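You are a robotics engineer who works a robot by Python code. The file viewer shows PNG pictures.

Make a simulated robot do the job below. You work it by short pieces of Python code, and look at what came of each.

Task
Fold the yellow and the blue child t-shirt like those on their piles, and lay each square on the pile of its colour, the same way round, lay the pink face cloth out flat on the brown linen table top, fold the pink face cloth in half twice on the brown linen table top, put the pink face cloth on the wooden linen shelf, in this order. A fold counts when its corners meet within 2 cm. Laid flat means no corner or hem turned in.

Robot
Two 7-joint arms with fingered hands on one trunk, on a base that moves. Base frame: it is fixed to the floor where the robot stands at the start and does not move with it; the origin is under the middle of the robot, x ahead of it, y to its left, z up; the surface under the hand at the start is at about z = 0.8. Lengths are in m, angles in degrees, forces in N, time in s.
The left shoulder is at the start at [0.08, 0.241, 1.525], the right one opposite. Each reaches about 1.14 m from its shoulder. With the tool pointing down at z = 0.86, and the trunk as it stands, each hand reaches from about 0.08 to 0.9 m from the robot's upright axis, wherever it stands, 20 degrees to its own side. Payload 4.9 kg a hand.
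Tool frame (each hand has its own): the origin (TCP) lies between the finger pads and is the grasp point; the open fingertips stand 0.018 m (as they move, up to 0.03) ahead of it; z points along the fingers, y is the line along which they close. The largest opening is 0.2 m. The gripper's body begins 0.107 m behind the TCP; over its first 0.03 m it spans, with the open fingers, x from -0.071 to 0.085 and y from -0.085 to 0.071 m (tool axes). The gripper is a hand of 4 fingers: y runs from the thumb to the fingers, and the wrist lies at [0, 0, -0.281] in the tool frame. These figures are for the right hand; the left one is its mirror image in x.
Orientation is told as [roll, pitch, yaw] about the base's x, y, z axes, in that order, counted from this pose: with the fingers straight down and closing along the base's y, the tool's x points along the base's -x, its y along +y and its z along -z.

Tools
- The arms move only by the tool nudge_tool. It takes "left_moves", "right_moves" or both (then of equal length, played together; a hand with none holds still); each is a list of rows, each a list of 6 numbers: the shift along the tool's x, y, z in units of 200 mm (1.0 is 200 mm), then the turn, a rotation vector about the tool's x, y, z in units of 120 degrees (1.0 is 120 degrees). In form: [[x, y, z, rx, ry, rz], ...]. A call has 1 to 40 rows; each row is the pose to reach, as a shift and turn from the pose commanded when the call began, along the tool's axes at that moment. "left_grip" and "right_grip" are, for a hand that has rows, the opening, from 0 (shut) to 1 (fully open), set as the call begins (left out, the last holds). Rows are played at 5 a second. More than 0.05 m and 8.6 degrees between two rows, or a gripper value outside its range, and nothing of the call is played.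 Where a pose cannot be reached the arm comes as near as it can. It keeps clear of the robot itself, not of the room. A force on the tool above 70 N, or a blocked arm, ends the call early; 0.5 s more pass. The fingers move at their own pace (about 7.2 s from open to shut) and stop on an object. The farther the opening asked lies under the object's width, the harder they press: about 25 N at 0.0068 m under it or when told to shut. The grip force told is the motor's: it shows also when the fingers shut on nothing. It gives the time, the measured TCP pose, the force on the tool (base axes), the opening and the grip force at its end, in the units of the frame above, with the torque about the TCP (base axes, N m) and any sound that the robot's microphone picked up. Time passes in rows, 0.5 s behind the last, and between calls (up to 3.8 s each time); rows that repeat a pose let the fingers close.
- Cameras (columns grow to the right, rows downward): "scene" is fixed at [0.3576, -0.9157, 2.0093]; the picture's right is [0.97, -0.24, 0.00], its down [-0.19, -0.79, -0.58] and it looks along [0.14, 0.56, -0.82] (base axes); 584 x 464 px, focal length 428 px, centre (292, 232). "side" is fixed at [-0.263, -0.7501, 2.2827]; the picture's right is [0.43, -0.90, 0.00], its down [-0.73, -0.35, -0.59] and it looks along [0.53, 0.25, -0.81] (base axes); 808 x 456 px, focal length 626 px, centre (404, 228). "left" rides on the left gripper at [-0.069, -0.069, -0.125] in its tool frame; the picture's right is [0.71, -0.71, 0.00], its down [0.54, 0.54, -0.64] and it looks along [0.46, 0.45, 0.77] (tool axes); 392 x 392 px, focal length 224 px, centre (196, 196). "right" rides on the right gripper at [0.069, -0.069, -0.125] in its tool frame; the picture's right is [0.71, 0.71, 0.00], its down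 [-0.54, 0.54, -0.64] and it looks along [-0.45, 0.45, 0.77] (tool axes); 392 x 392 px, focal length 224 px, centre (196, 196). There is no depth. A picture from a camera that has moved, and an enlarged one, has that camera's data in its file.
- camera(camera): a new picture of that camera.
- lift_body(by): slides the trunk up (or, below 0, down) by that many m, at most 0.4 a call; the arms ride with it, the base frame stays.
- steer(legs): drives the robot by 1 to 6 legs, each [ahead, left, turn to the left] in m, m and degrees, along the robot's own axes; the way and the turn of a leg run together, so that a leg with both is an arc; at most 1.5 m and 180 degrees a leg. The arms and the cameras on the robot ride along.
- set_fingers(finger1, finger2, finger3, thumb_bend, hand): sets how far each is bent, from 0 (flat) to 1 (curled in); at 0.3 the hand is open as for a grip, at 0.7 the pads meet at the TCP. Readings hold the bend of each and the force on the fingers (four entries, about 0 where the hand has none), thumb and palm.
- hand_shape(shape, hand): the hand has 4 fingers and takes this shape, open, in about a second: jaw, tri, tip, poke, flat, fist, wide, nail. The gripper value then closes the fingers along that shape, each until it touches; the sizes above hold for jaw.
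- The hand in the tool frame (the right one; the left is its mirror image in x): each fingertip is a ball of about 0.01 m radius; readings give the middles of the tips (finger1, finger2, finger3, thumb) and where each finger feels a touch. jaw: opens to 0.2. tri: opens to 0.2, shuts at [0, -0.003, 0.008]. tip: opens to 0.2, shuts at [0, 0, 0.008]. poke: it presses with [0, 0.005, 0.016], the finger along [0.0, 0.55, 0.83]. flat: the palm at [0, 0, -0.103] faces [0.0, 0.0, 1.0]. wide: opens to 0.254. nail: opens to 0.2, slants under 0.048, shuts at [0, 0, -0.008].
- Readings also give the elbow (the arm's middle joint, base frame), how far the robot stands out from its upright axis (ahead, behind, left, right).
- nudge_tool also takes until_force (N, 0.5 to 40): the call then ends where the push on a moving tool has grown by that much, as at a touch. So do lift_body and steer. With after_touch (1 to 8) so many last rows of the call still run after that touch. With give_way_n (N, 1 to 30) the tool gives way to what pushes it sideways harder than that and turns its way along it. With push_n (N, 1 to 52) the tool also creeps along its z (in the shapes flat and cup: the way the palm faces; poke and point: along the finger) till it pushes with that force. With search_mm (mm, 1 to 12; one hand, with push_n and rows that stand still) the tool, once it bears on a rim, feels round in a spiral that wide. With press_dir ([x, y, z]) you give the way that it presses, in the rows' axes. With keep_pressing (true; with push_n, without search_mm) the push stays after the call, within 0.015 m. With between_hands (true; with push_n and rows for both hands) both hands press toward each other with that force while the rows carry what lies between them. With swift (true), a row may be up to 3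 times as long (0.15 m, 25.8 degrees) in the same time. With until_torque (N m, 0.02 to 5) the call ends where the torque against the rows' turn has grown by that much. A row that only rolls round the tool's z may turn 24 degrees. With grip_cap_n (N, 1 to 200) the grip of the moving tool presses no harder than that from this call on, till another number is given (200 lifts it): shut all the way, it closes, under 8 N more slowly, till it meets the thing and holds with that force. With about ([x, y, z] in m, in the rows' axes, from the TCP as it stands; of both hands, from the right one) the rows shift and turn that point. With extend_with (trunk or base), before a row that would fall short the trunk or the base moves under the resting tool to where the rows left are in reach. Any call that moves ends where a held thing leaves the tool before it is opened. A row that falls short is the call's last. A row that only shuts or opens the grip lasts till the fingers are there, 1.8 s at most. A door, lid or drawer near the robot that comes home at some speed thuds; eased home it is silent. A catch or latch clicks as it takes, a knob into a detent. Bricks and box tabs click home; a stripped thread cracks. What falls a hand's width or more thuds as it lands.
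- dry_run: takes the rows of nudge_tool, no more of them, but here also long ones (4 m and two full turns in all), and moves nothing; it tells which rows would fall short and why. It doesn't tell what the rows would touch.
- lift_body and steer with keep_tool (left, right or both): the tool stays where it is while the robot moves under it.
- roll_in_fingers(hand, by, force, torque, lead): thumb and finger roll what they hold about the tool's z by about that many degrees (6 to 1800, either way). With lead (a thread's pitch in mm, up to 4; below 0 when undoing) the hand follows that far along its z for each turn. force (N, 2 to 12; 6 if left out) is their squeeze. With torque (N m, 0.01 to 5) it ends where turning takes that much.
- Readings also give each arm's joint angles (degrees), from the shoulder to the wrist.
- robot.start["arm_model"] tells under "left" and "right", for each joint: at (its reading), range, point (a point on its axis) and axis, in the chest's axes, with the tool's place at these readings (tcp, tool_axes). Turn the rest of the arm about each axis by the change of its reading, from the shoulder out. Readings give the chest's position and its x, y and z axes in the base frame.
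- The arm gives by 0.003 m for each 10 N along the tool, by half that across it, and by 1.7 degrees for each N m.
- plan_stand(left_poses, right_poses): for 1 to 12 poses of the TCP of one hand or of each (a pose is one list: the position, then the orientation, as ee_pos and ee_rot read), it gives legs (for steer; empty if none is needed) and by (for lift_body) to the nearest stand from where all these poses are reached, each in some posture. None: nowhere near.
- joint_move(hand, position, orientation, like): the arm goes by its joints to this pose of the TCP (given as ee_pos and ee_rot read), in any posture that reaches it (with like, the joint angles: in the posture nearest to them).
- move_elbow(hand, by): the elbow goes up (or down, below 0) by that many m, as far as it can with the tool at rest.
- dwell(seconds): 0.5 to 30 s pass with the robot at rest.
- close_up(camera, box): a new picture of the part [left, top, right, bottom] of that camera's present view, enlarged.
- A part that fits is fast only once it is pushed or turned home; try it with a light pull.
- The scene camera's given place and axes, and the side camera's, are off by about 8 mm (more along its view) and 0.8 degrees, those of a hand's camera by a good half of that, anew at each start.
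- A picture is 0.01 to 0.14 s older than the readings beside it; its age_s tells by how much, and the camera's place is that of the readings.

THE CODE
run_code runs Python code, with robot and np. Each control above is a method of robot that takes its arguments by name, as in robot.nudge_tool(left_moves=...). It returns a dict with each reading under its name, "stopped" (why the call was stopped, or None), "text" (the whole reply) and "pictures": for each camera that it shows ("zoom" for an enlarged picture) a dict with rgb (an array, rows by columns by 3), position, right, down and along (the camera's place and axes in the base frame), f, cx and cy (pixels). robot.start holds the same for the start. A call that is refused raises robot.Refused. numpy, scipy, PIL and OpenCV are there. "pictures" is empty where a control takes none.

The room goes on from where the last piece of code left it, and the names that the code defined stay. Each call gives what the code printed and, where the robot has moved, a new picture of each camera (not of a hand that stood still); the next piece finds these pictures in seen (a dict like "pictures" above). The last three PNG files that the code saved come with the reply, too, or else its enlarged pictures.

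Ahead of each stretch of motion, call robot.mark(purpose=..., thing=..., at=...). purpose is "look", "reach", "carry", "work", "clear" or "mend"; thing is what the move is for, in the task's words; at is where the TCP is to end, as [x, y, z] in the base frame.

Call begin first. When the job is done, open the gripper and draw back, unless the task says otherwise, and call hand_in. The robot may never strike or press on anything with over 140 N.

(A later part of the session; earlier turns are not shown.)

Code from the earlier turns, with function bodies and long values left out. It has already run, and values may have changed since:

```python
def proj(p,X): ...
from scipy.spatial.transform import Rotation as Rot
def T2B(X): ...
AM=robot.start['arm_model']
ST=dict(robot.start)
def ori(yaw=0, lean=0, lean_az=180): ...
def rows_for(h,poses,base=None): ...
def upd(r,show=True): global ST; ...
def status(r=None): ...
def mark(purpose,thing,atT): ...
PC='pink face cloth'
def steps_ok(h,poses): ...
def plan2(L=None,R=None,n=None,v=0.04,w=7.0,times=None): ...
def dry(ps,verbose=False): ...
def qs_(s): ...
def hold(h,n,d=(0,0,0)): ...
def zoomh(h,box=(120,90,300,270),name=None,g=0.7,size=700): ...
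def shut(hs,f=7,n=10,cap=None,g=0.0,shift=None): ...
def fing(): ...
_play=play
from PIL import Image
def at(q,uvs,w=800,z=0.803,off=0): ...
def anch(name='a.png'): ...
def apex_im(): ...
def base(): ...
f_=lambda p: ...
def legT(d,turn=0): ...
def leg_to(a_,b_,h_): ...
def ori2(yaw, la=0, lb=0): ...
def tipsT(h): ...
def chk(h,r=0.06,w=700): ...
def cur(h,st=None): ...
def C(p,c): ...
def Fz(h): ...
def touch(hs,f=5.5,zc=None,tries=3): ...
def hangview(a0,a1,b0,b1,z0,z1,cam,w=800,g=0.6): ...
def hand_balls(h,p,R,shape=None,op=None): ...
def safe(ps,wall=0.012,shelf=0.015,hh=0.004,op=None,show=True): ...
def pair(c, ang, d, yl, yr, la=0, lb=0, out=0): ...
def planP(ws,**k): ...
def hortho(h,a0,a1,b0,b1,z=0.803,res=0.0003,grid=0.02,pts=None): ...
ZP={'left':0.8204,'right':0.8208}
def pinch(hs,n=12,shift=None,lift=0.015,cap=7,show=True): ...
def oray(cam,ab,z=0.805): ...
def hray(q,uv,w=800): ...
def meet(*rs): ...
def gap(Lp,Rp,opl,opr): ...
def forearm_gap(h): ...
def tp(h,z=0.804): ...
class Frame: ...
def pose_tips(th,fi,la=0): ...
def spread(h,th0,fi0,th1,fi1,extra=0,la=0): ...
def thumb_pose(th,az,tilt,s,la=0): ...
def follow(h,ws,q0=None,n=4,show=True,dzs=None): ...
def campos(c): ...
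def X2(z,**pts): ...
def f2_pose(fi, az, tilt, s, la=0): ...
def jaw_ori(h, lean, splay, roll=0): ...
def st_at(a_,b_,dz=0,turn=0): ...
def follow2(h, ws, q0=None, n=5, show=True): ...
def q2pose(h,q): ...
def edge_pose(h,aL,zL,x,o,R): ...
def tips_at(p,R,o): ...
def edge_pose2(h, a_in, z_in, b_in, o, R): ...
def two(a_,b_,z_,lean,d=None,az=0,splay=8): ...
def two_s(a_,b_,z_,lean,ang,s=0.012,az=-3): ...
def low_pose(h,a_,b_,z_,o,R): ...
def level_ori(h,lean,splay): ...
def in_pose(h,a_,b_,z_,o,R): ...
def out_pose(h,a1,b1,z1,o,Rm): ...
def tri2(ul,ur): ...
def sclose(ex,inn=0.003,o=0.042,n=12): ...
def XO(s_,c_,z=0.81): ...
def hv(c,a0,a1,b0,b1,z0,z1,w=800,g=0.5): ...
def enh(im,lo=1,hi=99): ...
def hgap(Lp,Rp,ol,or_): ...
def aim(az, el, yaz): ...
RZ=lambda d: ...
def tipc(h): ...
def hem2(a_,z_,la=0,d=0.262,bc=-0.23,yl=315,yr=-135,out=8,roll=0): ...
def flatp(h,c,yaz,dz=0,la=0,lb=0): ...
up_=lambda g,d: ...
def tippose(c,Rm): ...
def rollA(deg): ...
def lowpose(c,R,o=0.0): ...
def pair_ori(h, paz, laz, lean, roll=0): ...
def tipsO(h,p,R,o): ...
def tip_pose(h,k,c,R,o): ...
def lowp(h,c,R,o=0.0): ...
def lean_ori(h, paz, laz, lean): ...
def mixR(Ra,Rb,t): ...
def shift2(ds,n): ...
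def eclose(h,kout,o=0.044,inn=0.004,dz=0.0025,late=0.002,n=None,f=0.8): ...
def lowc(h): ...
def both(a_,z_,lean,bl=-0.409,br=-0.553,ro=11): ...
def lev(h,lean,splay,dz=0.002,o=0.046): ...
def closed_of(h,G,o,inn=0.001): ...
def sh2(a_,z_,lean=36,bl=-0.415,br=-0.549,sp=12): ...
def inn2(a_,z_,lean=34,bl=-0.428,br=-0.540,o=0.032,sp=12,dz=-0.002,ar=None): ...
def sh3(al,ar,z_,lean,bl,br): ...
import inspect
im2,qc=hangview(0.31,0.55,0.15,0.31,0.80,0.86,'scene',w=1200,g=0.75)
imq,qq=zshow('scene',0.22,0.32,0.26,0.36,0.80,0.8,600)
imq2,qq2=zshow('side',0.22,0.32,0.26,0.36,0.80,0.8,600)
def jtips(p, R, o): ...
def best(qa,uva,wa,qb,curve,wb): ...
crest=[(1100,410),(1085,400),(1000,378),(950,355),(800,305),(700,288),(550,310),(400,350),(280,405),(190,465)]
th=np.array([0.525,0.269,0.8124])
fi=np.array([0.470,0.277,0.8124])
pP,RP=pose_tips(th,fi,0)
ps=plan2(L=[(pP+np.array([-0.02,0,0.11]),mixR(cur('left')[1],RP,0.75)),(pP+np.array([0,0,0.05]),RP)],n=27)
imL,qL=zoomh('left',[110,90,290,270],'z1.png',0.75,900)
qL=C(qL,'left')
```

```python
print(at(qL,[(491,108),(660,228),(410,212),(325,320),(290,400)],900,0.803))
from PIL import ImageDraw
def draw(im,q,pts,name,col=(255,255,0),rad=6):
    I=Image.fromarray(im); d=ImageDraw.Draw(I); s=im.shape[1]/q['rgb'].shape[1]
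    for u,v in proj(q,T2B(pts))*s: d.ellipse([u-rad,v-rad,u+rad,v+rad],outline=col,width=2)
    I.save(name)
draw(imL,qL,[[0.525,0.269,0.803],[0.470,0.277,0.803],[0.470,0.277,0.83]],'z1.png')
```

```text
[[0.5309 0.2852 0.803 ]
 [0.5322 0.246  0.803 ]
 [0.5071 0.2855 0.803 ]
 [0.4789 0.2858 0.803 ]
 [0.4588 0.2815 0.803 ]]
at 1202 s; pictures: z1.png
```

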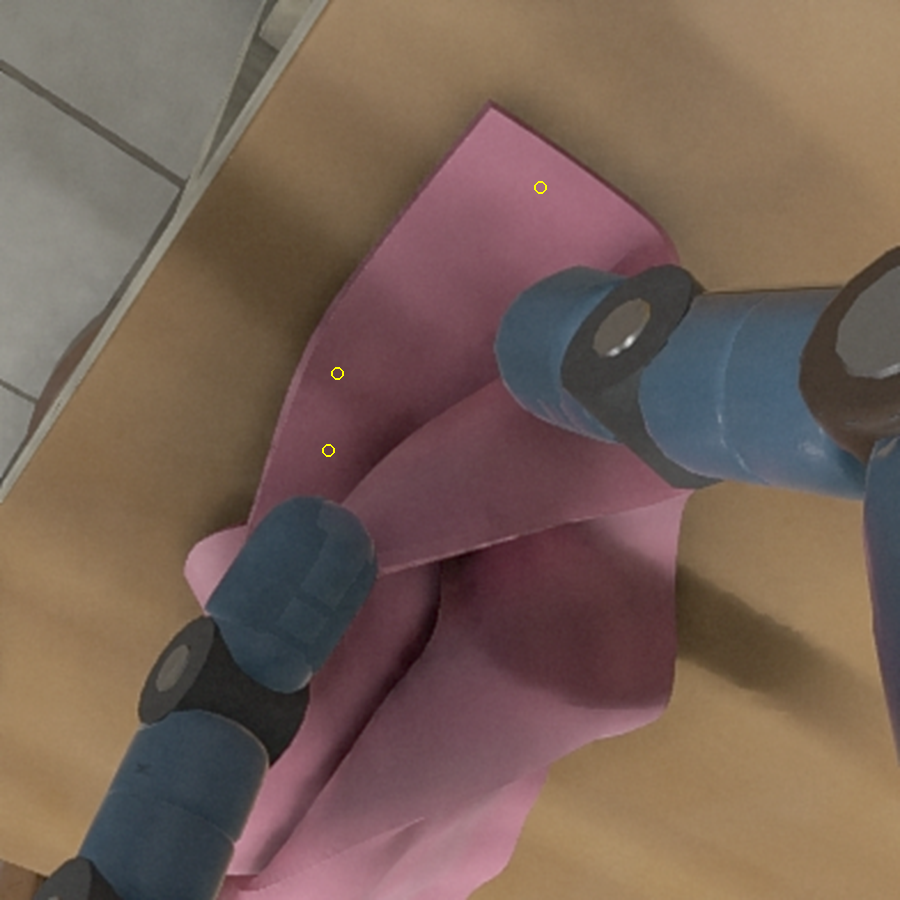

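```python
tgt=np.array([0.500,0.2715,0.8215])
p0,_=cur('left')
ps={'left':[(p0+(tgt-p0)*t,RP) for t in(0.3,0.58,0.8,0.93,1,1)]}
_play(ps,check=False); fing(); print(Fz('left'))
imL,qL=zoomh('left',[110,90,290,270],'z1.png',0.75,900); qL=C(qL,'left')
```

```text
t 1203.7 stopped None {}
  left [0.4998 0.2716 0.8221] z [-0.    0.01 -1.  ] y [-0.99  0.15  0.  ] F [-0.1  1.2  0.5] w 0.0358 gf 0.0 q [  46   94 -129  104   84  -51 -129] el [0.3  0.5  1.37]
  right [ 0.41   -0.2658  1.0201] z [ 0.34 -0.   -0.94] y [-0.67  0.71 -0.24] F [-2.4 -0.2 -0.9] w 0.0502 gf 0.1 q [  62  103 -110  142   61  -66  -47] el [ 0.2  -0.65  1.44]
  left ff [0.0, 0.0, 0.1, 0.1, 0.1, 0.0] tips [[-146, 0, -13], [0, 27, 8], [146, 0, -13], [0, -27, 8]]
  right ff [0.0, 0.1, 0.0, 0.0, 0.0, 0.0] tips [[34, 0, 7], [0, 34, 9], [-35, 0, 7], [0, -35, 8]]
0.5
at 1204 s; pictures: scene, left, side, z1.png
```

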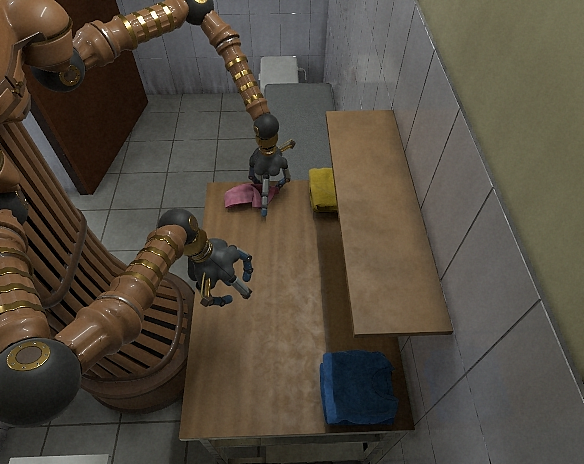

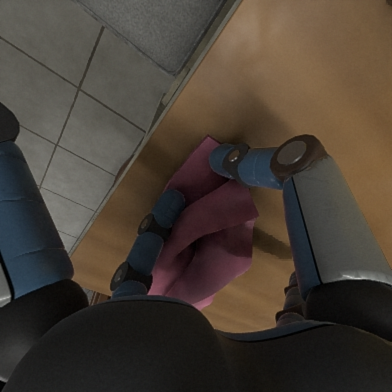

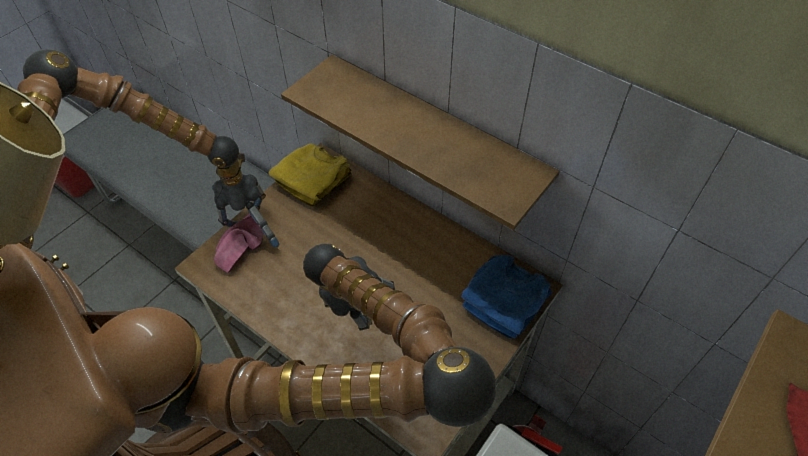

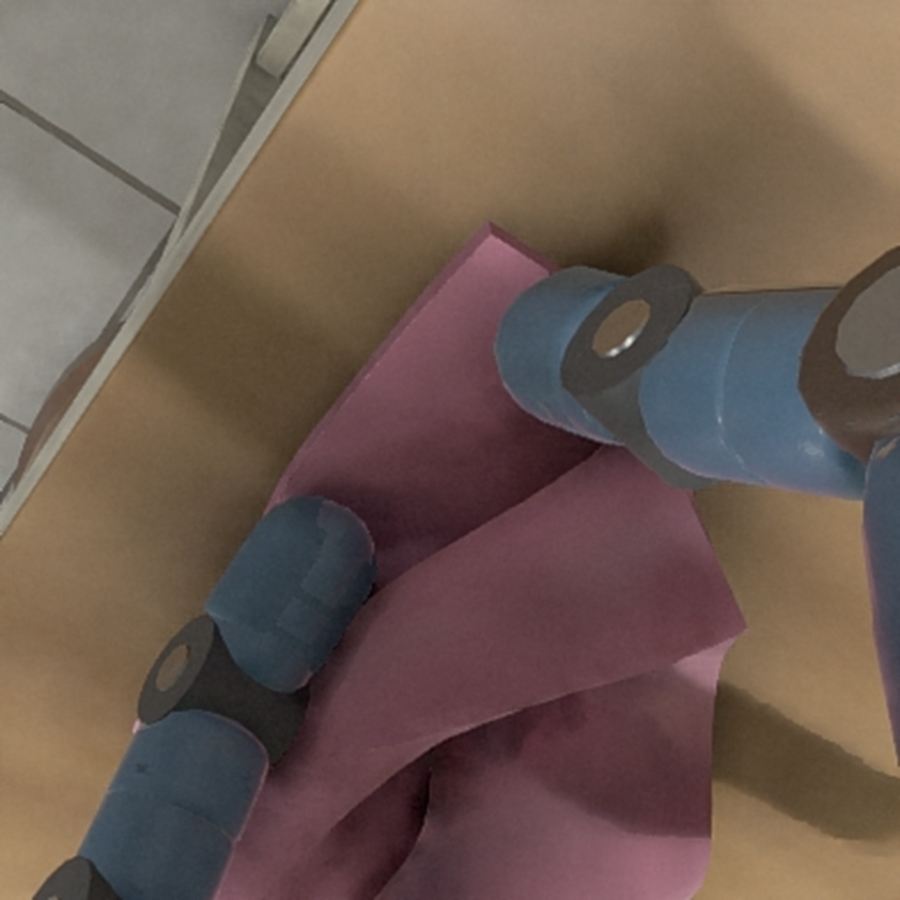

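```python
ok=touch(['left'],5.0); fing(); print(ok,Fz('left'),cur('left')[0])
if ok and cur('left')[0][2]>0.817:
    pinch(['left'],n=10,lift=0.02); fing()
imL,qL=zoomh('left',[110,90,290,270],'z1.png',0.75,900); qL=C(qL,'left')
```

```text
t 1204.7 stopped None {}
  left [0.5002 0.2715 0.8211] z [ 0.    0.01 -1.  ] y [-0.99  0.15  0.  ] F [-1.7  1.1  5.9] w 0.0346 gf 0.1 q [  46   94 -129  104   84  -51 -129] el [0.3  0.5  1.37]
  right [ 0.41   -0.2658  1.0199] z [ 0.34 -0.   -0.94] y [-0.67  0.71 -0.24] F [-2.4 -0.1 -0.9] w 0.0502 gf 0.0 q [  62  103 -110  142   61  -66  -48] el [ 0.2  -0.65  1.44]
  left ff [0.1, 0.1, 0.1, 0.1, 0.0, 0.0] tips [[-146, 0, -13], [0, 27, 8], [146, 0, -13], [0, -27, 8]]
  right ff [0.0, 0.0, 0.0, 0.0, 0.1, 0.1] tips [[34, 0, 7], [0, 34, 9], [-35, 0, 7], [0, -35, 8]]
True 5.9 [0.50015307 0.27153613 0.8211    ]
t 1208.5 stopped None {}
  left [0.5002 0.2713 0.8219] z [ 0.    0.01 -1.  ] y [-0.99  0.15  0.  ] F [-0.7 -0.   6.7] w 0.0 gf 7.0 q [  46   94 -129  104   84  -51 -129] el [0.3  0.5  1.37]
  right [ 0.4099 -0.266   1.0202] z [ 0.34 -0.   -0.94] y [-0.67  0.71 -0.24] F [-2.5 -0.2 -1. ] w 0.0502 gf 0.1 q [  62  103 -110  142   61  -66  -48] el [ 0.2  -0.65  1.44]
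  left ff [0.0, 0.0, 0.1, 0.0, 0.0, 0.0] tips [[-116, 0, 6], [0, 12, 9], [116, 0, 7], [0, -10, 9]]
  right ff [0.0, 0.0, 0.0, 0.1, 0.0, 0.0] tips [[34, 0, 7], [0, 34, 9], [-35, 0, 7], [0, -35, 8]]
t 1209.6 stopped None {}
  left [0.4998 0.2722 0.8391] z [ 0.    0.01 -1.  ] y [-0.99  0.15  0.  ] F [-0.  -1.2 -0.5] w 0.0 gf 7.1 q [  47   96 -128  106   85  -52 -130] el [0.29 0.51 1.38]
  right [ 0.4101 -0.2659  1.0202] z [ 0.34 -0.   -0.94] y [-0.67  0.71 -0.24] F [-2.7 -0.2 -1.3] w 0.0502 gf 0.0 q [  62  103 -109  142   61  -66  -48] el [ 0.2  -0.65  1.44]
  left ff [0.0, 0.0, 0.1, 0.1, 0.1, 0.0] tips [[-116, 0, 6], [0, 12, 9], [116, 0, 7], [0, -10, 9]]
  right ff [0.1, 0.1, 0.0, 0.1, 0.1, 0.1] tips [[34, 0, 7], [0, 34, 9], [-35, 0, 7], [0, -35, 8]]
at 1210 s; pictures: scene, left, side, z1.png
```

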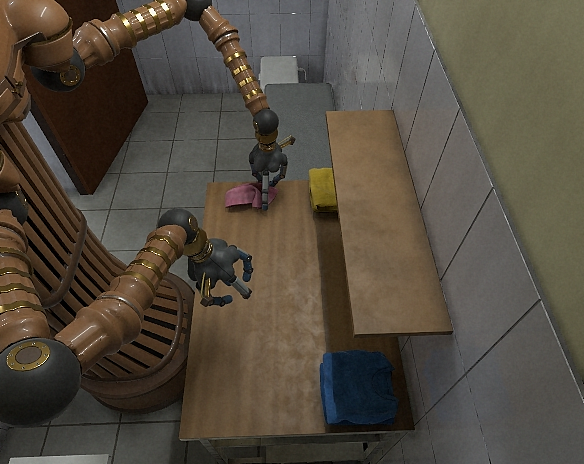

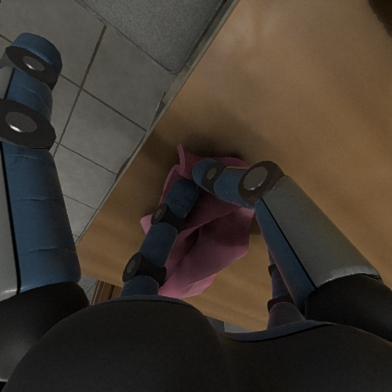

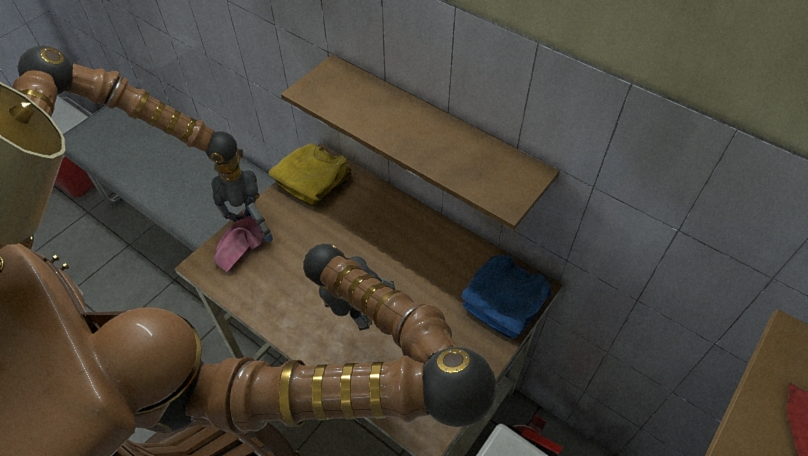

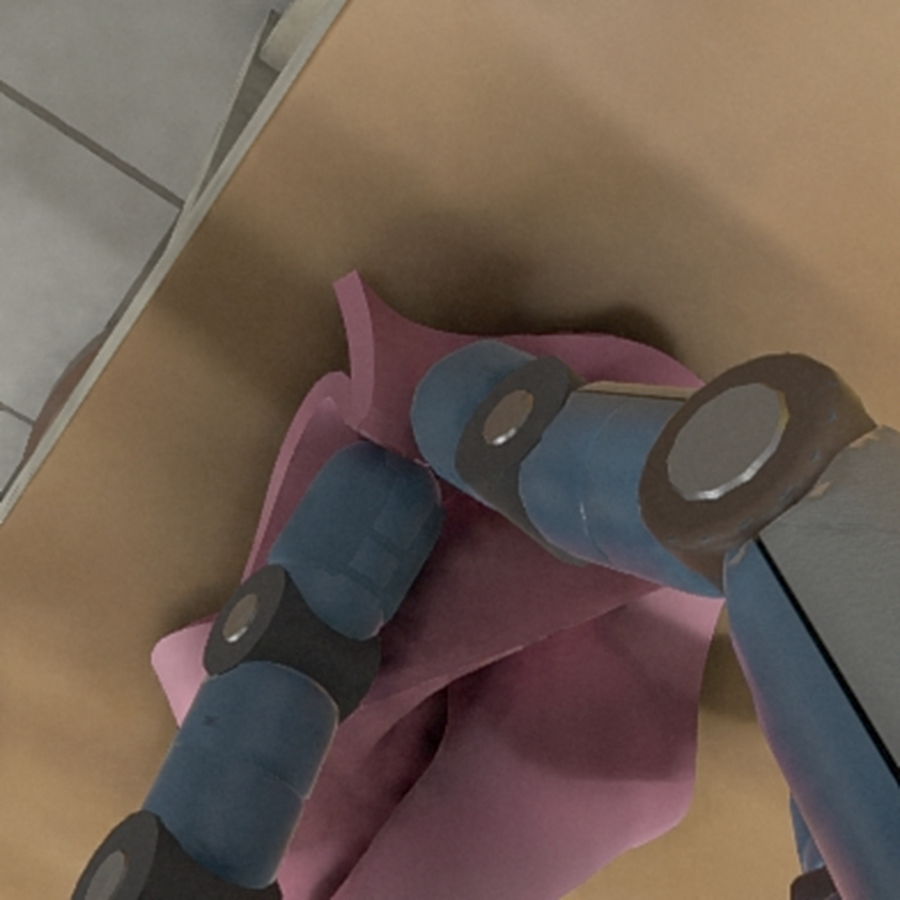

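```python
Rv=ori(90,0); print(Rv.round(2))
for lb,la in((0,0),(15,0),(25,0),(20,-15)):
    Rt=ori2(80,la,lb)
    ps=plan2(L=[(np.array([0.48,0.22,0.98]),mixR(RP,Rt,0.3)),(np.array([0.45,0.05,1.24]),Rt)],v=0.03)
    print(lb,la,len(ps['left']),dry(ps))
```

```text
[[-0. -1.  0.]
 [-1.  0.  0.]
 [ 0.  0. -1.]]
0 0 19 True
15 0 19 True
25 0 19 True
20 -15 19 True
at 1210 s; pictures: scene, side
```

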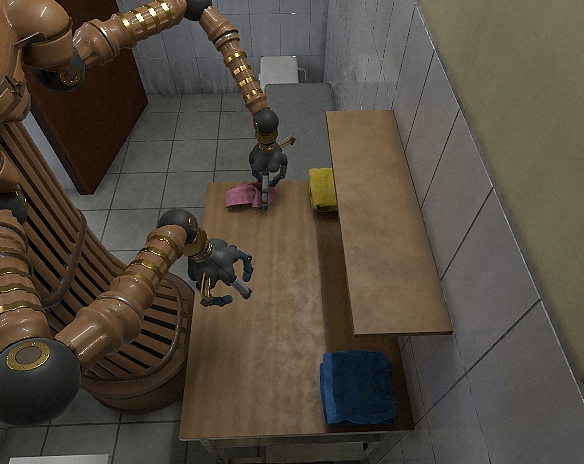

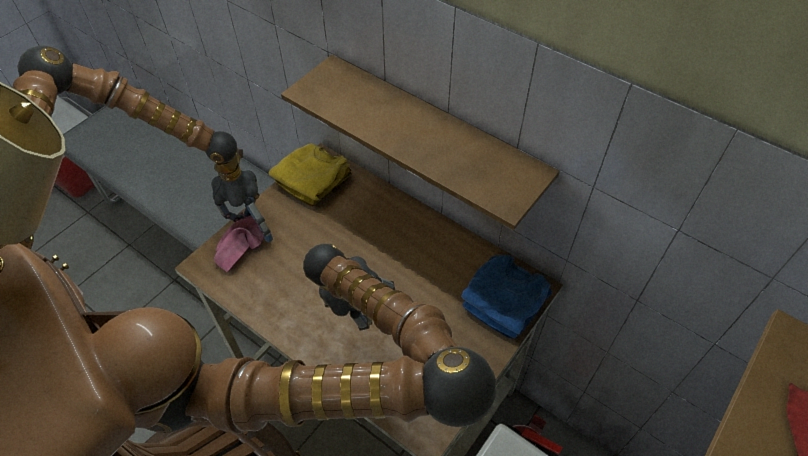

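```python
Rt=ori2(80,0,15)
mark('carry',PC,(0.45,0.06,1.24))
ps=plan2(L=[(np.array([0.475,0.235,0.97]),mixR(RP,Rt,0.3))],v=0.02)
safe(ps); _play(ps); fing()
imL,qL=zoomh('left',[110,90,290,270],'z1.png',0.75,700); qL=C(qL,'left')
im2,qc=hangview(0.31,0.55,0.10,0.31,0.80,1.0,'scene',w=900,g=0.75); Image.fromarray(im2).save('z2.png')
```

```text
left 9 rows; wall gap 0.272 shelf gap 0.137 zmin 0.831
hand-hand gap 0.293
t 1212.0 stopped None {}
  left [0.4757 0.2346 0.9704] z [ 0.   -0.08 -1.  ] y [-0.99  0.14 -0.02] F [-0.3  1.1 -2. ] w 0.0 gf 6.7 q [  52  106 -117  117   95  -55 -130] el [0.26 0.53 1.46]
  right [ 0.4102 -0.2658  1.0201] z [ 0.34 -0.   -0.94] y [-0.67  0.71 -0.24] F [-2.   0.2 -1.4] w 0.0502 gf 0.1 q [  62  103 -109  142   61  -66  -48] el [ 0.2  -0.65  1.44]
  left ff [0.0, 0.1, 0.0, 0.0, 0.1, 0.1] tips [[-116, 0, 6], [0, 12, 9], [116, 0, 7], [0, -10, 9]]
  right ff [0.0, 0.0, 0.0, 0.0, 0.0, 0.1] tips [[34, 0, 7], [0, 34, 9], [-35, 0, 7], [0, -35, 8]]
at 1212 s; pictures: scene, left, side, z1.png, z2.png
```

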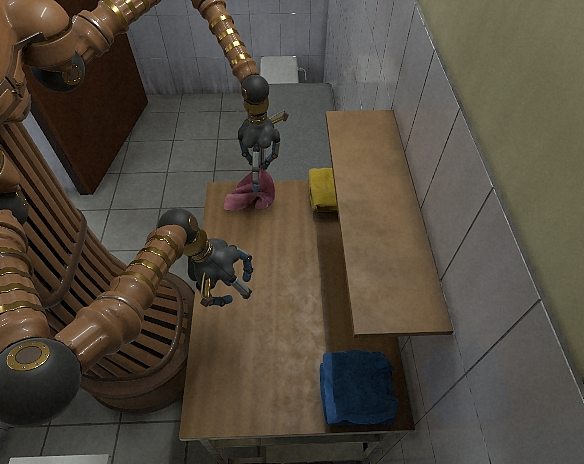

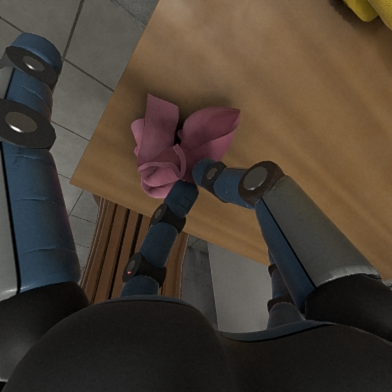

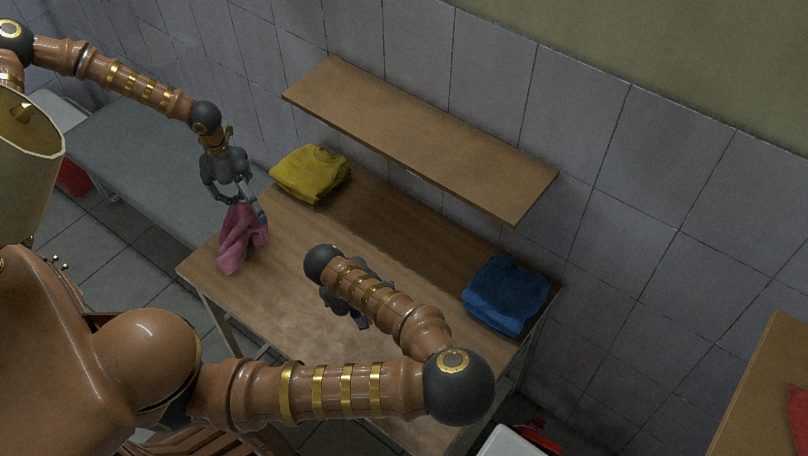

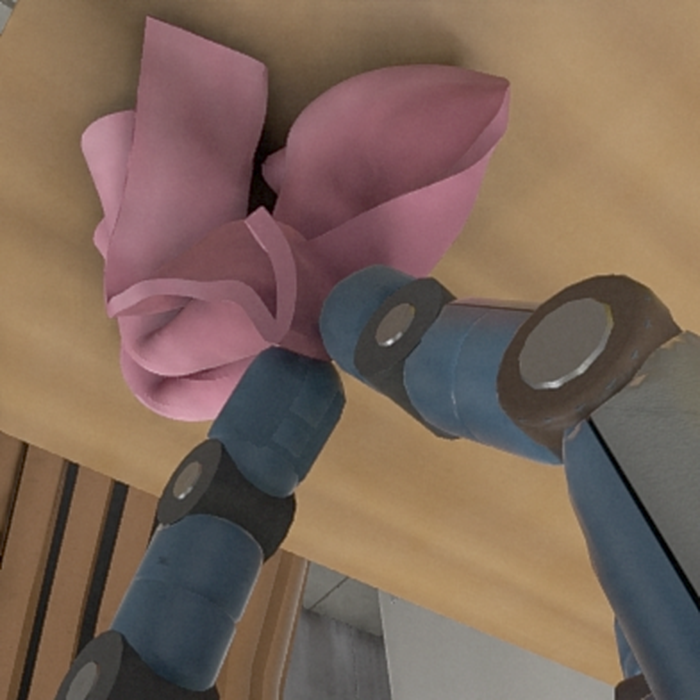

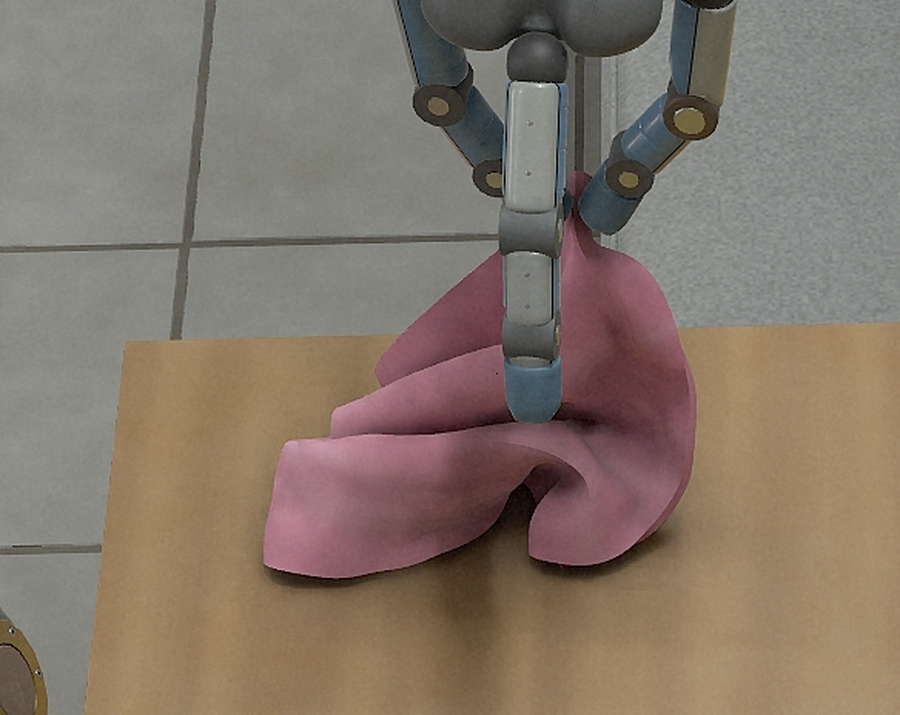

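```python
mark('carry',PC,(0.45,0.11,1.26))
ps=plan2(L=[(np.array([0.46,0.18,1.12]),mixR(RP,Rt,0.7)),(np.array([0.45,0.11,1.26]),Rt)],v=0.022)
ps['left']+= [ps['left'][-1]]*3
safe(ps); _play(ps); fing()
im1,qs=hangview(0.33,0.57,-0.02,0.24,0.80,1.28,'side',w=1100,g=0.75); Image.fromarray(im1).save('z1.png')
im2,qc=hangview(0.33,0.57,-0.02,0.24,0.80,1.28,'scene',w=1100,g=0.75); Image.fromarray(im2).save('z2.png')
```

```text
left 21 rows; wall gap 0.296 shelf gap 0.124 zmin 0.962
hand-hand gap 0.203
t 1216.7 stopped None {}
  left [0.4506 0.1117 1.26  ] z [-0.   -0.26 -0.97] y [-0.98  0.17 -0.04] F [ 0.2  0.  -0.9] w 0.0 gf 7.1 q [  54  108  -78  118  117  -78 -125] el [0.24 0.53 1.5 ]
  right [ 0.4102 -0.2659  1.02  ] z [ 0.34 -0.   -0.94] y [-0.67  0.71 -0.24] F [-2.6  0.6 -0.4] w 0.0502 gf 0.0 q [  62  103 -110  142   61  -66  -48] el [ 0.2  -0.65  1.44]
  left ff [0.0, 0.0, 0.1, 0.0, 0.0, 0.1] tips [[-116, 0, 6], [0, 12, 9], [116, 0, 7], [0, -10, 9]]
  right ff [0.0, 0.0, 0.0, 0.0, 0.0, 0.1] tips [[34, 0, 7], [0, 34, 9], [-35, 0, 7], [0, -35, 8]]
at 1217 s; pictures: scene, left, side, z1.png, z2.png
```

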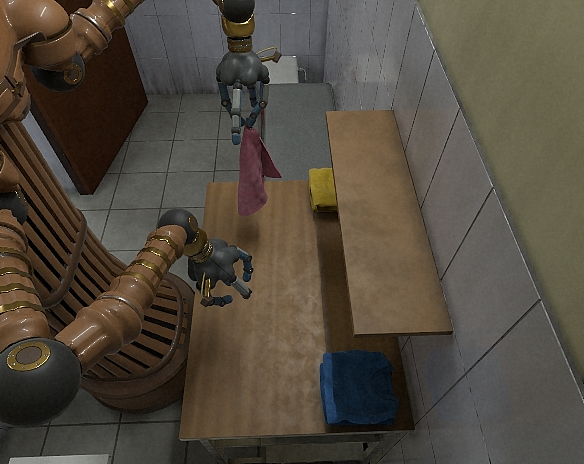

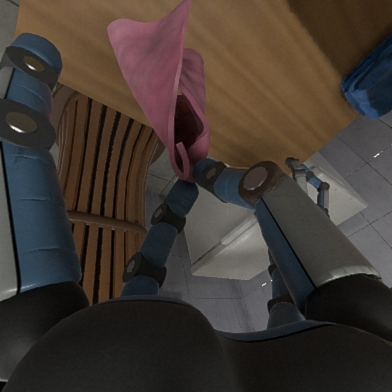

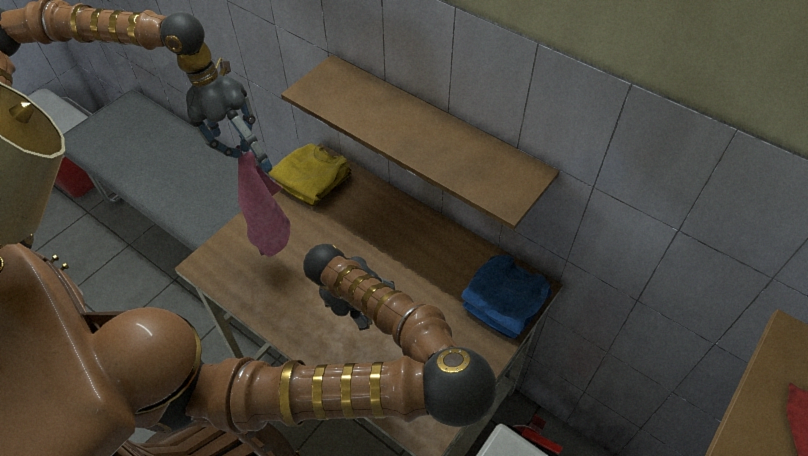

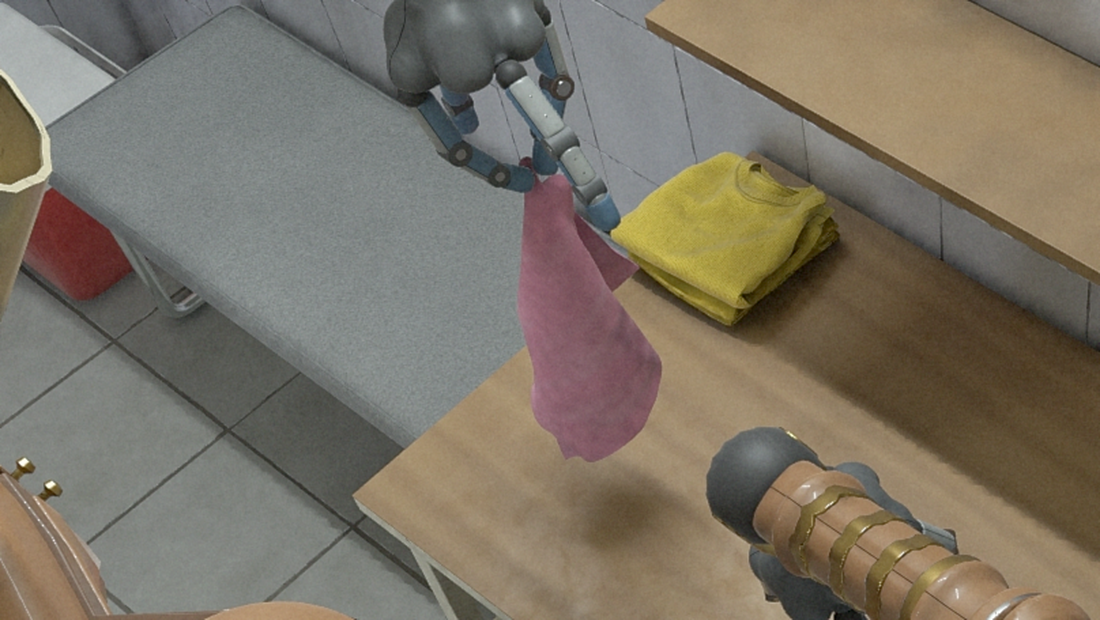

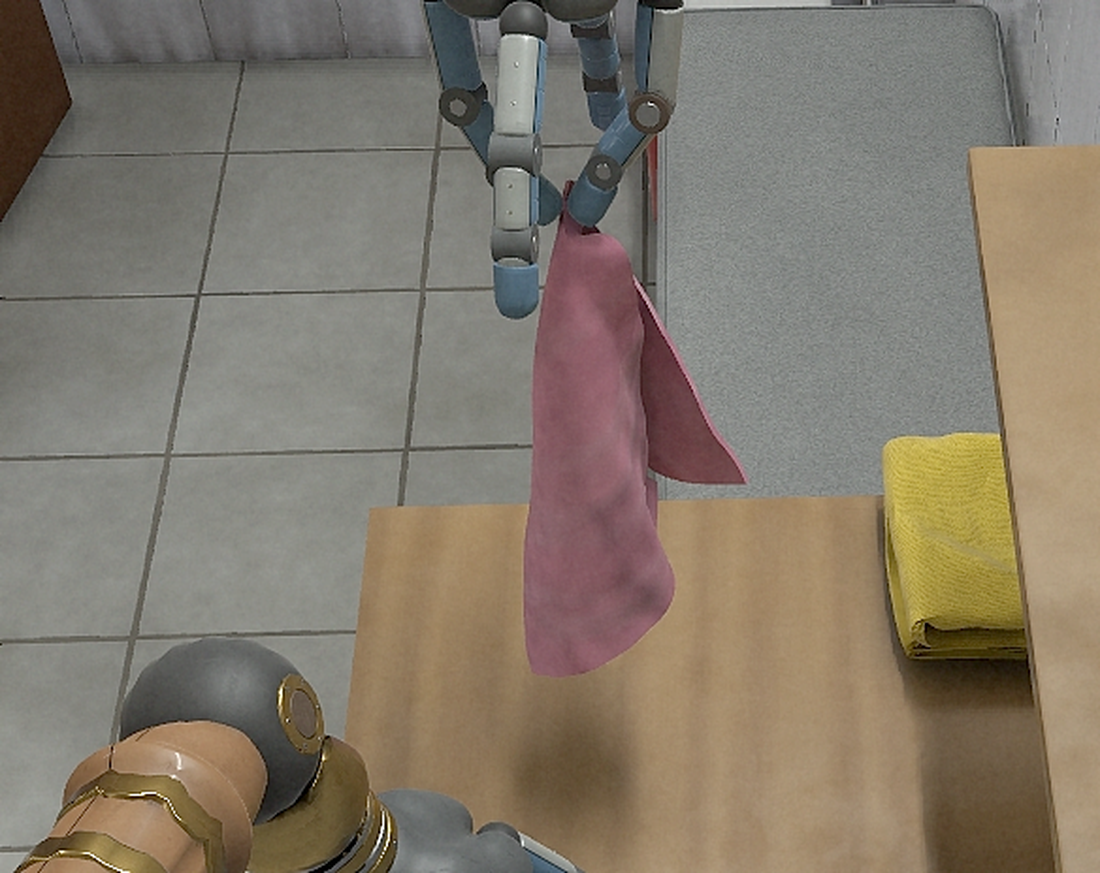

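```python
imL,qL=zoomh('left',[80,0,270,190],'z1.png',0.75,950); qL=C(qL,'left')
print('Q',meet(hray(qs,(639,267),1100),hray(qc,(746,483),1100)))
pr=robot.camera(camera='right')['pictures']['right']; Image.fromarray(np.clip(255*(pr['rgb']/255.)**0.7,0,255).astype(np.uint8)).resize((784,784)).save('z2.png')
im1,qs1=hangview(0.38,0.55,0.03,0.2,0.86,1.1,'side',w=1100,g=0.7); Image.fromarray(im1).save('z3.png')
```

```text
Q (array([0.5442, 0.1323, 1.0173]), [0.0056, 0.0056])
at 1221 s; pictures: z1.png, z2.png, z3.png
```

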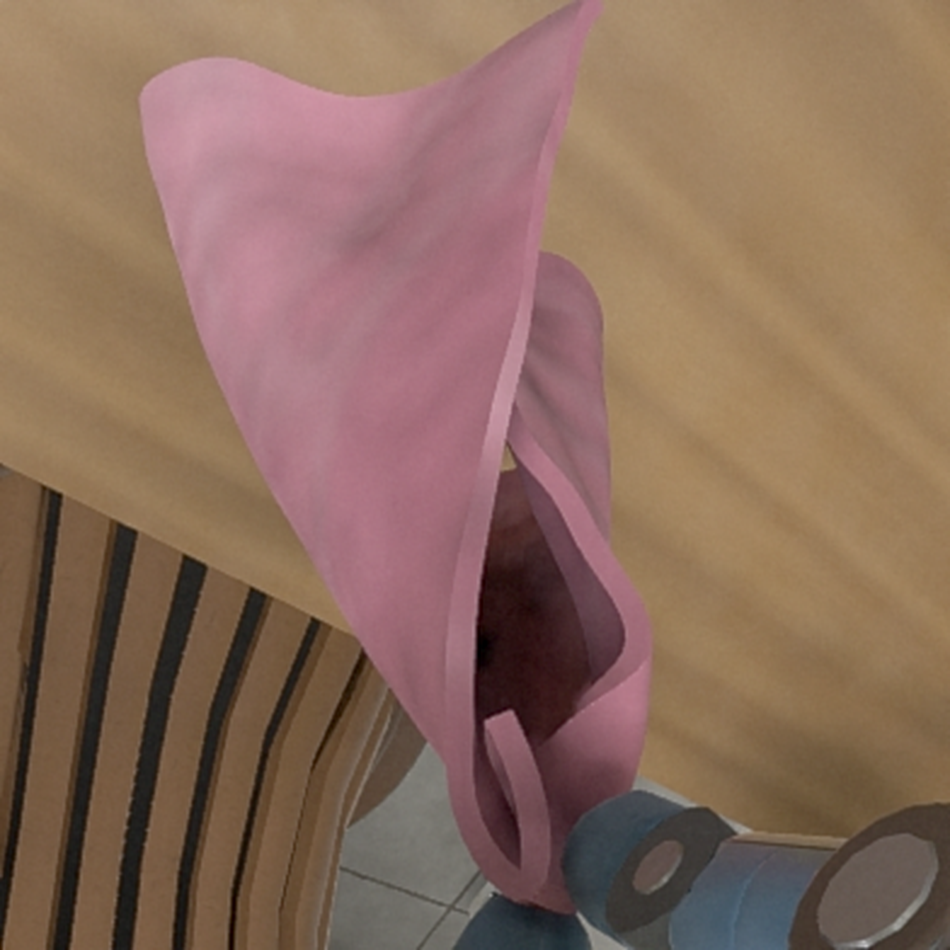

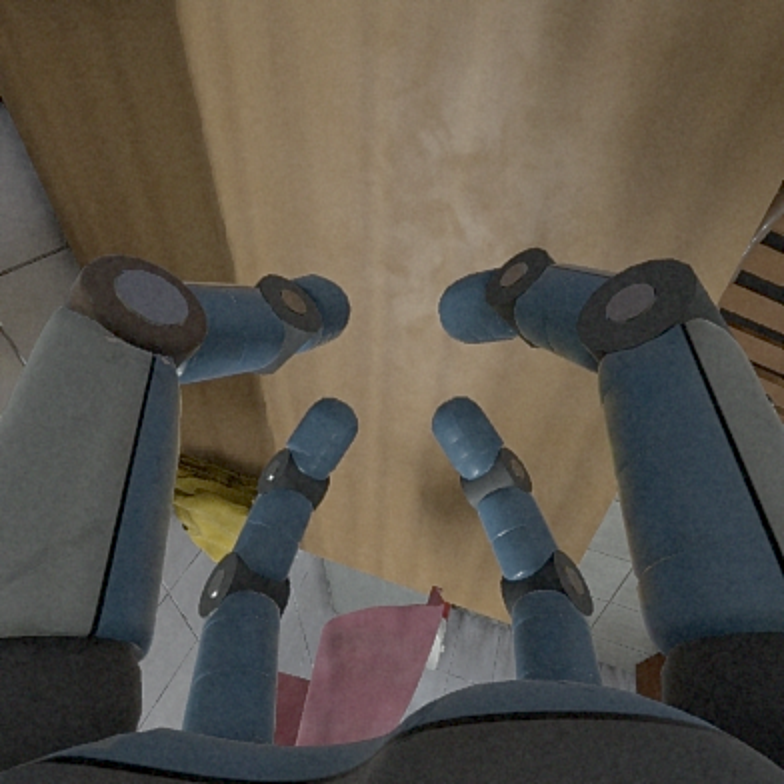

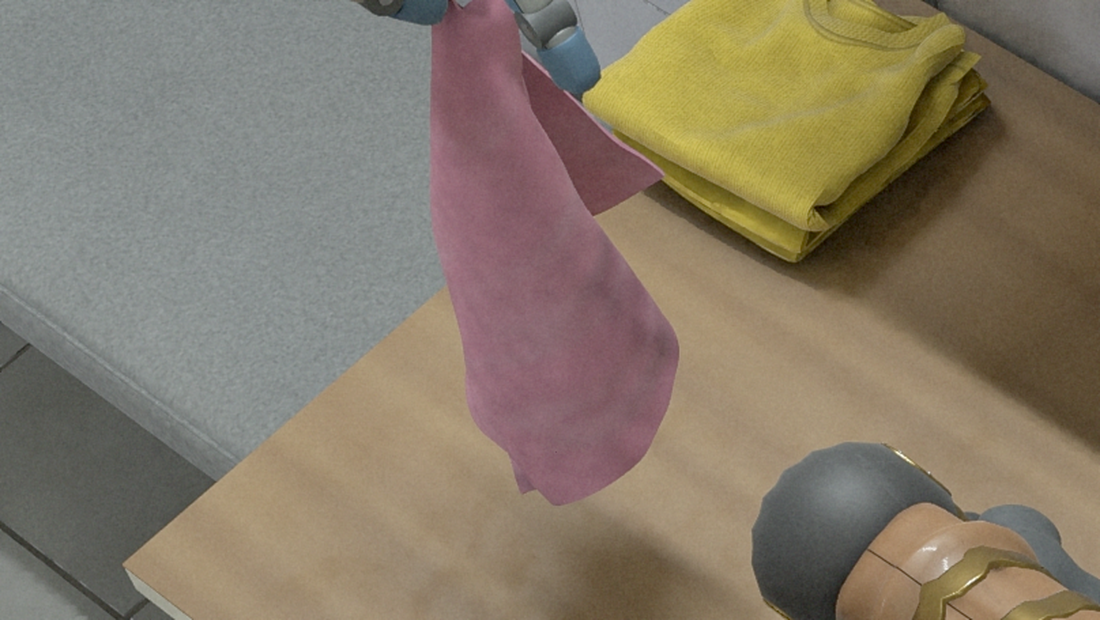

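```python
print(np.array(AM['left']['range']).tolist())
print({k:v for k,v in ST.items() if 'allow' in k})
im1,qs=hangview(0.33,0.57,-0.02,0.24,0.80,1.28,'side',w=1100,g=0.75); Image.fromarray(im1).save('z1.png')
im2,qc=hangview(0.33,0.57,-0.02,0.24,0.80,1.28,'scene',w=1100,g=0.75); Image.fromarray(im2).save('z2.png')
pL0,RL0=cur('left')
def spin(th,p1,n,lb1=15):
    out=[]
    for i in range(1,n+1):
        t=i/n; s=t*t*(3-2*t)*0.5+0.5*t
        out.append((pL0+(np.array(p1)-pL0)*s, ori2(80+th*s,0,15+(lb1-15)*s)))
    return out
sp=spin(230,(0.45,0.10,1.23),20)
q=follow2('left',[(p,R,(*base()[:2],0)) for p,R in sp[3::4]],n=8)
try: print(dry({'left':sp}))
except Exception as e: print(e)
```

```text
[[-107.0, 107.0], [-66.0, 124.0], [-147.0, 147.0], [2.0, 147.0], [-164.0, 164.0], [-115.0, 115.0], [-172.0, 172.0]]
{"right joints allow a turn about the tool's z of": [250.0, -80.0], "left joints allow a turn about the tool's z of": [50.0, -70.0]}
[0.45 0.11 1.26] [ 57. 113. -82. 117. 121. -73. -95.] el [0.22 0.53 1.54] err 0.000 fa gap 0.347 lim 2 11
[0.45 0.11 1.25] [ 57. 123. -90. 117. 129. -63. -50.] el [0.2 0.5 1.6] err 0.000 fa gap 0.341 lim 2 1
[0.45 0.1  1.24] [ 56. 124. -92. 118. 130. -61.   6.] el [0.2  0.49 1.61] err 0.000 fa gap 0.335 lim 2 0
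[0.45 0.1  1.23] [ 56. 124. -93. 118. 129. -60.  58.] el [0.2  0.49 1.61] err 0.000 fa gap 0.330 lim 2 0
[0.45 0.1  1.23] [ 55. 124. -93. 118. 129. -60.  93.] el [0.2  0.49 1.61] err 0.000 fa gap 0.327 lim 2 0
DRY left hand would fall short: row 15, 16, 17, 18, 19, 20 (row 15: joint 6, 7 at its end (1 is at the shoulder); short by 0.001 m and 118.0 degrees; another posture of the arm reaches the last pose; with extend_with the robot looks for a place from which the rows are in reach)
left fingertips at the last pose, as now bent (base frame): [[0.512, -0.112, 1.247], [0.468, -0.008, 1.219], [0.402, 0.087, 1.201], [0.448, -0.018, 1.223]]
False
at 1221 s; pictures: scene, side, z1.png, z2.png
```

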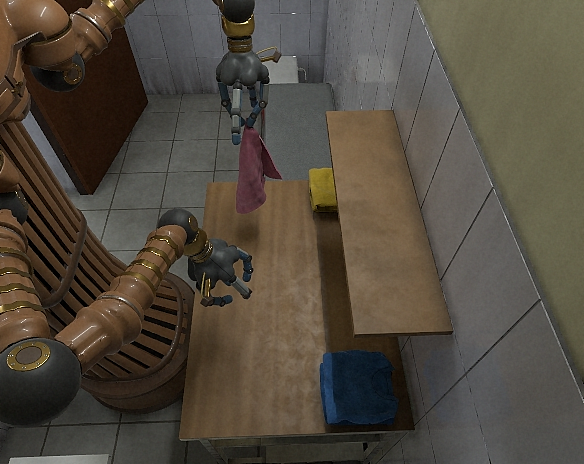

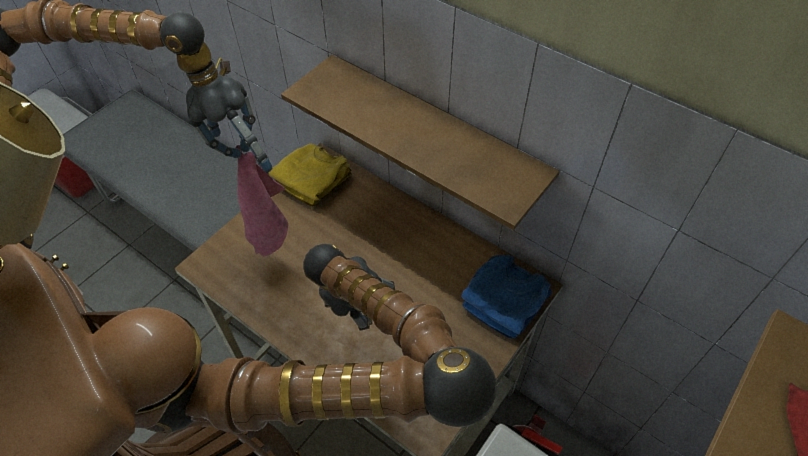

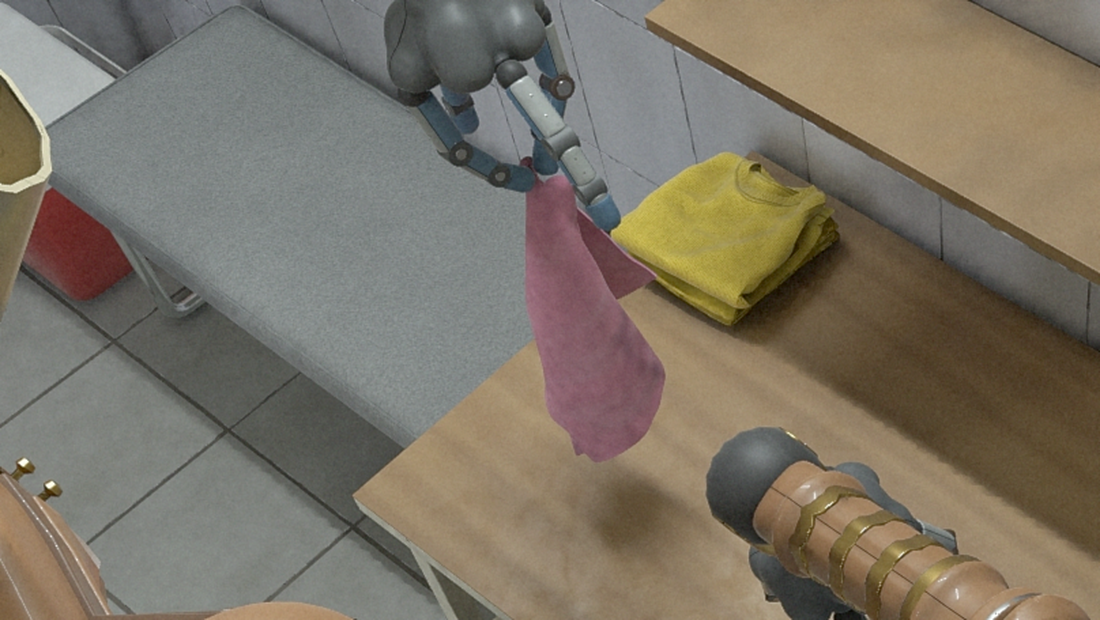

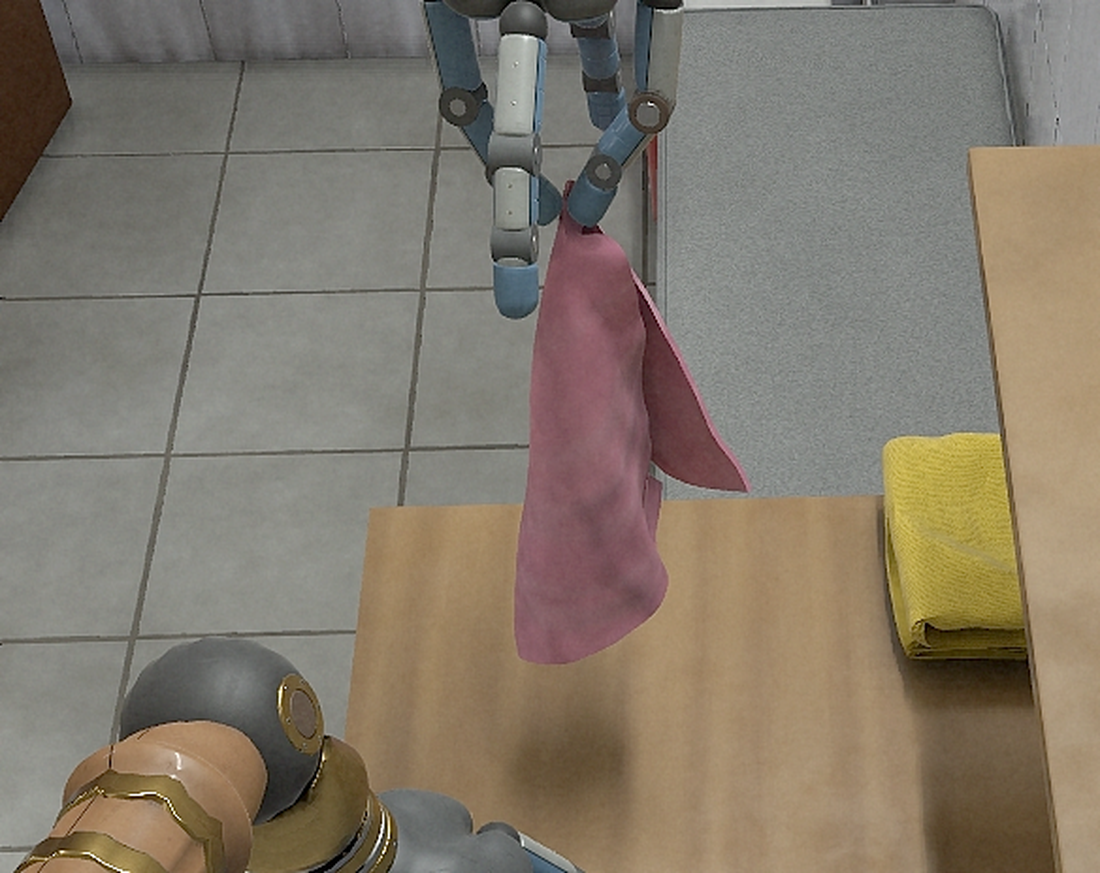

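```python
def rows_unwrap(h,poses):
    rows=np.array(rows_for(h,poses)); prev=np.zeros(3)
    for r in rows:
        v=r[3:]*120; n=np.linalg.norm(v)
        if n>1e-6:
            alt=v/n*(n-360)
            if np.linalg.norm(alt-prev)<np.linalg.norm(v-prev): v=alt
        r[3:]=v/120; prev=v
    return rows.tolist()
sp=spin(232,(0.45,0.10,1.23),32,lb1=12)
print(steps_ok('left',sp))
rw=rows_unwrap('left',sp); print(np.round(rw[-1],2))
r=robot.dry_run(left_moves=rw); print(r['text'][:500])
# right hand candidates
def grasp_ori(az,el):
    # right jaw: slot plane vertical at azimuth az (wrist side), wrist elevation el
    return RZ(az+90)@lean_ori('right',90,-90,90-el)
Rg=grasp_ori(-120,30); print(Rg.round(2)); print(tips_at(np.zeros(3),Rg,0.06).round(3))
pQ=np.array([0.45-0.047,0.10-0.08,0.985])
pre=pQ-Rg[:,2]*0.10
psR=plan2(R=[(pre,Rg),(pQ,Rg)]); print(len(psR['right']),dry(psR))
q=follow2('right',[(pre,Rg,(*base()[:2],0)),(pQ,Rg,(*base()[:2],0)),(np.array([0.55,-0.16,1.12]),lean_ori('right',90,-120,25),(*base()[:2],0)),(np.array([0.31,-0.16,0.83]),lean_ori('right',90,-150,30),(*base()[:2],0))],n=8)
```

```text
(np.float64(0.0012570179601455315), np.float64(9.056175399644285))
[ 0.02 -0.    0.16  0.05  0.02 -1.93]
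every row is in reach
left fingertips at the last pose, as now bent (base frame): [[0.516, -0.111, 1.242], [0.468, -0.007, 1.219], [0.399, 0.086, 1.206], [0.449, -0.018, 1.223]]
[[-0.79 -0.44  0.43]
 [ 0.05  0.66  0.75]
 [-0.61  0.61 -0.5 ]]
[[-0.028  0.008 -0.028]
 [-0.014  0.032  0.02 ]
 [ 0.035  0.004  0.02 ]
 [ 0.021 -0.02  -0.028]]
DRY right hand would fall short: row 6, 7, 8, 9 (row 6: joint 4 at its end (1 is at the shoulder); short by 0.021 m and 6.0 degrees; another posture of the arm reaches the last pose; with extend_with the robot looks for a place from which the rows are in reach)
right fingertips at the last pose, as now bent (base frame): [[0.374, -0.066, 0.96], [0.39, -0.047, 1.002], [0.427, -0.08, 1.002], [0.41, -0.099, 0.959]]
15 False
[ 0.36 -0.06  1.03] [  78.   61. -117.  145.   39.  -42.  -29.] el [ 0.07 -0.64  1.13] err 0.000 fa gap 0.393 lim 4 1
[0.4  0.02 0.98] [  67.   51. -115.  135.   32.  -44.  -29.] el [ 0.12 -0.57  1.06] err 0.000 fa gap 0.353 lim 4 12
[ 0.55 -0.16  1.12] [ 53.  93. -90. 115.  92. -63. -73.] el [ 0.26 -0.61  1.38] err 0.000 fa gap 0.205 lim 2 30
[ 0.31 -0.16  0.83] [  68.   66. -137.  140.   13.  -68.  -43.] el [ 0.13 -0.63  1.15] err 0.000 fa gap 0.454 lim 4 6
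at 1221 s; pictures: scene, side
```

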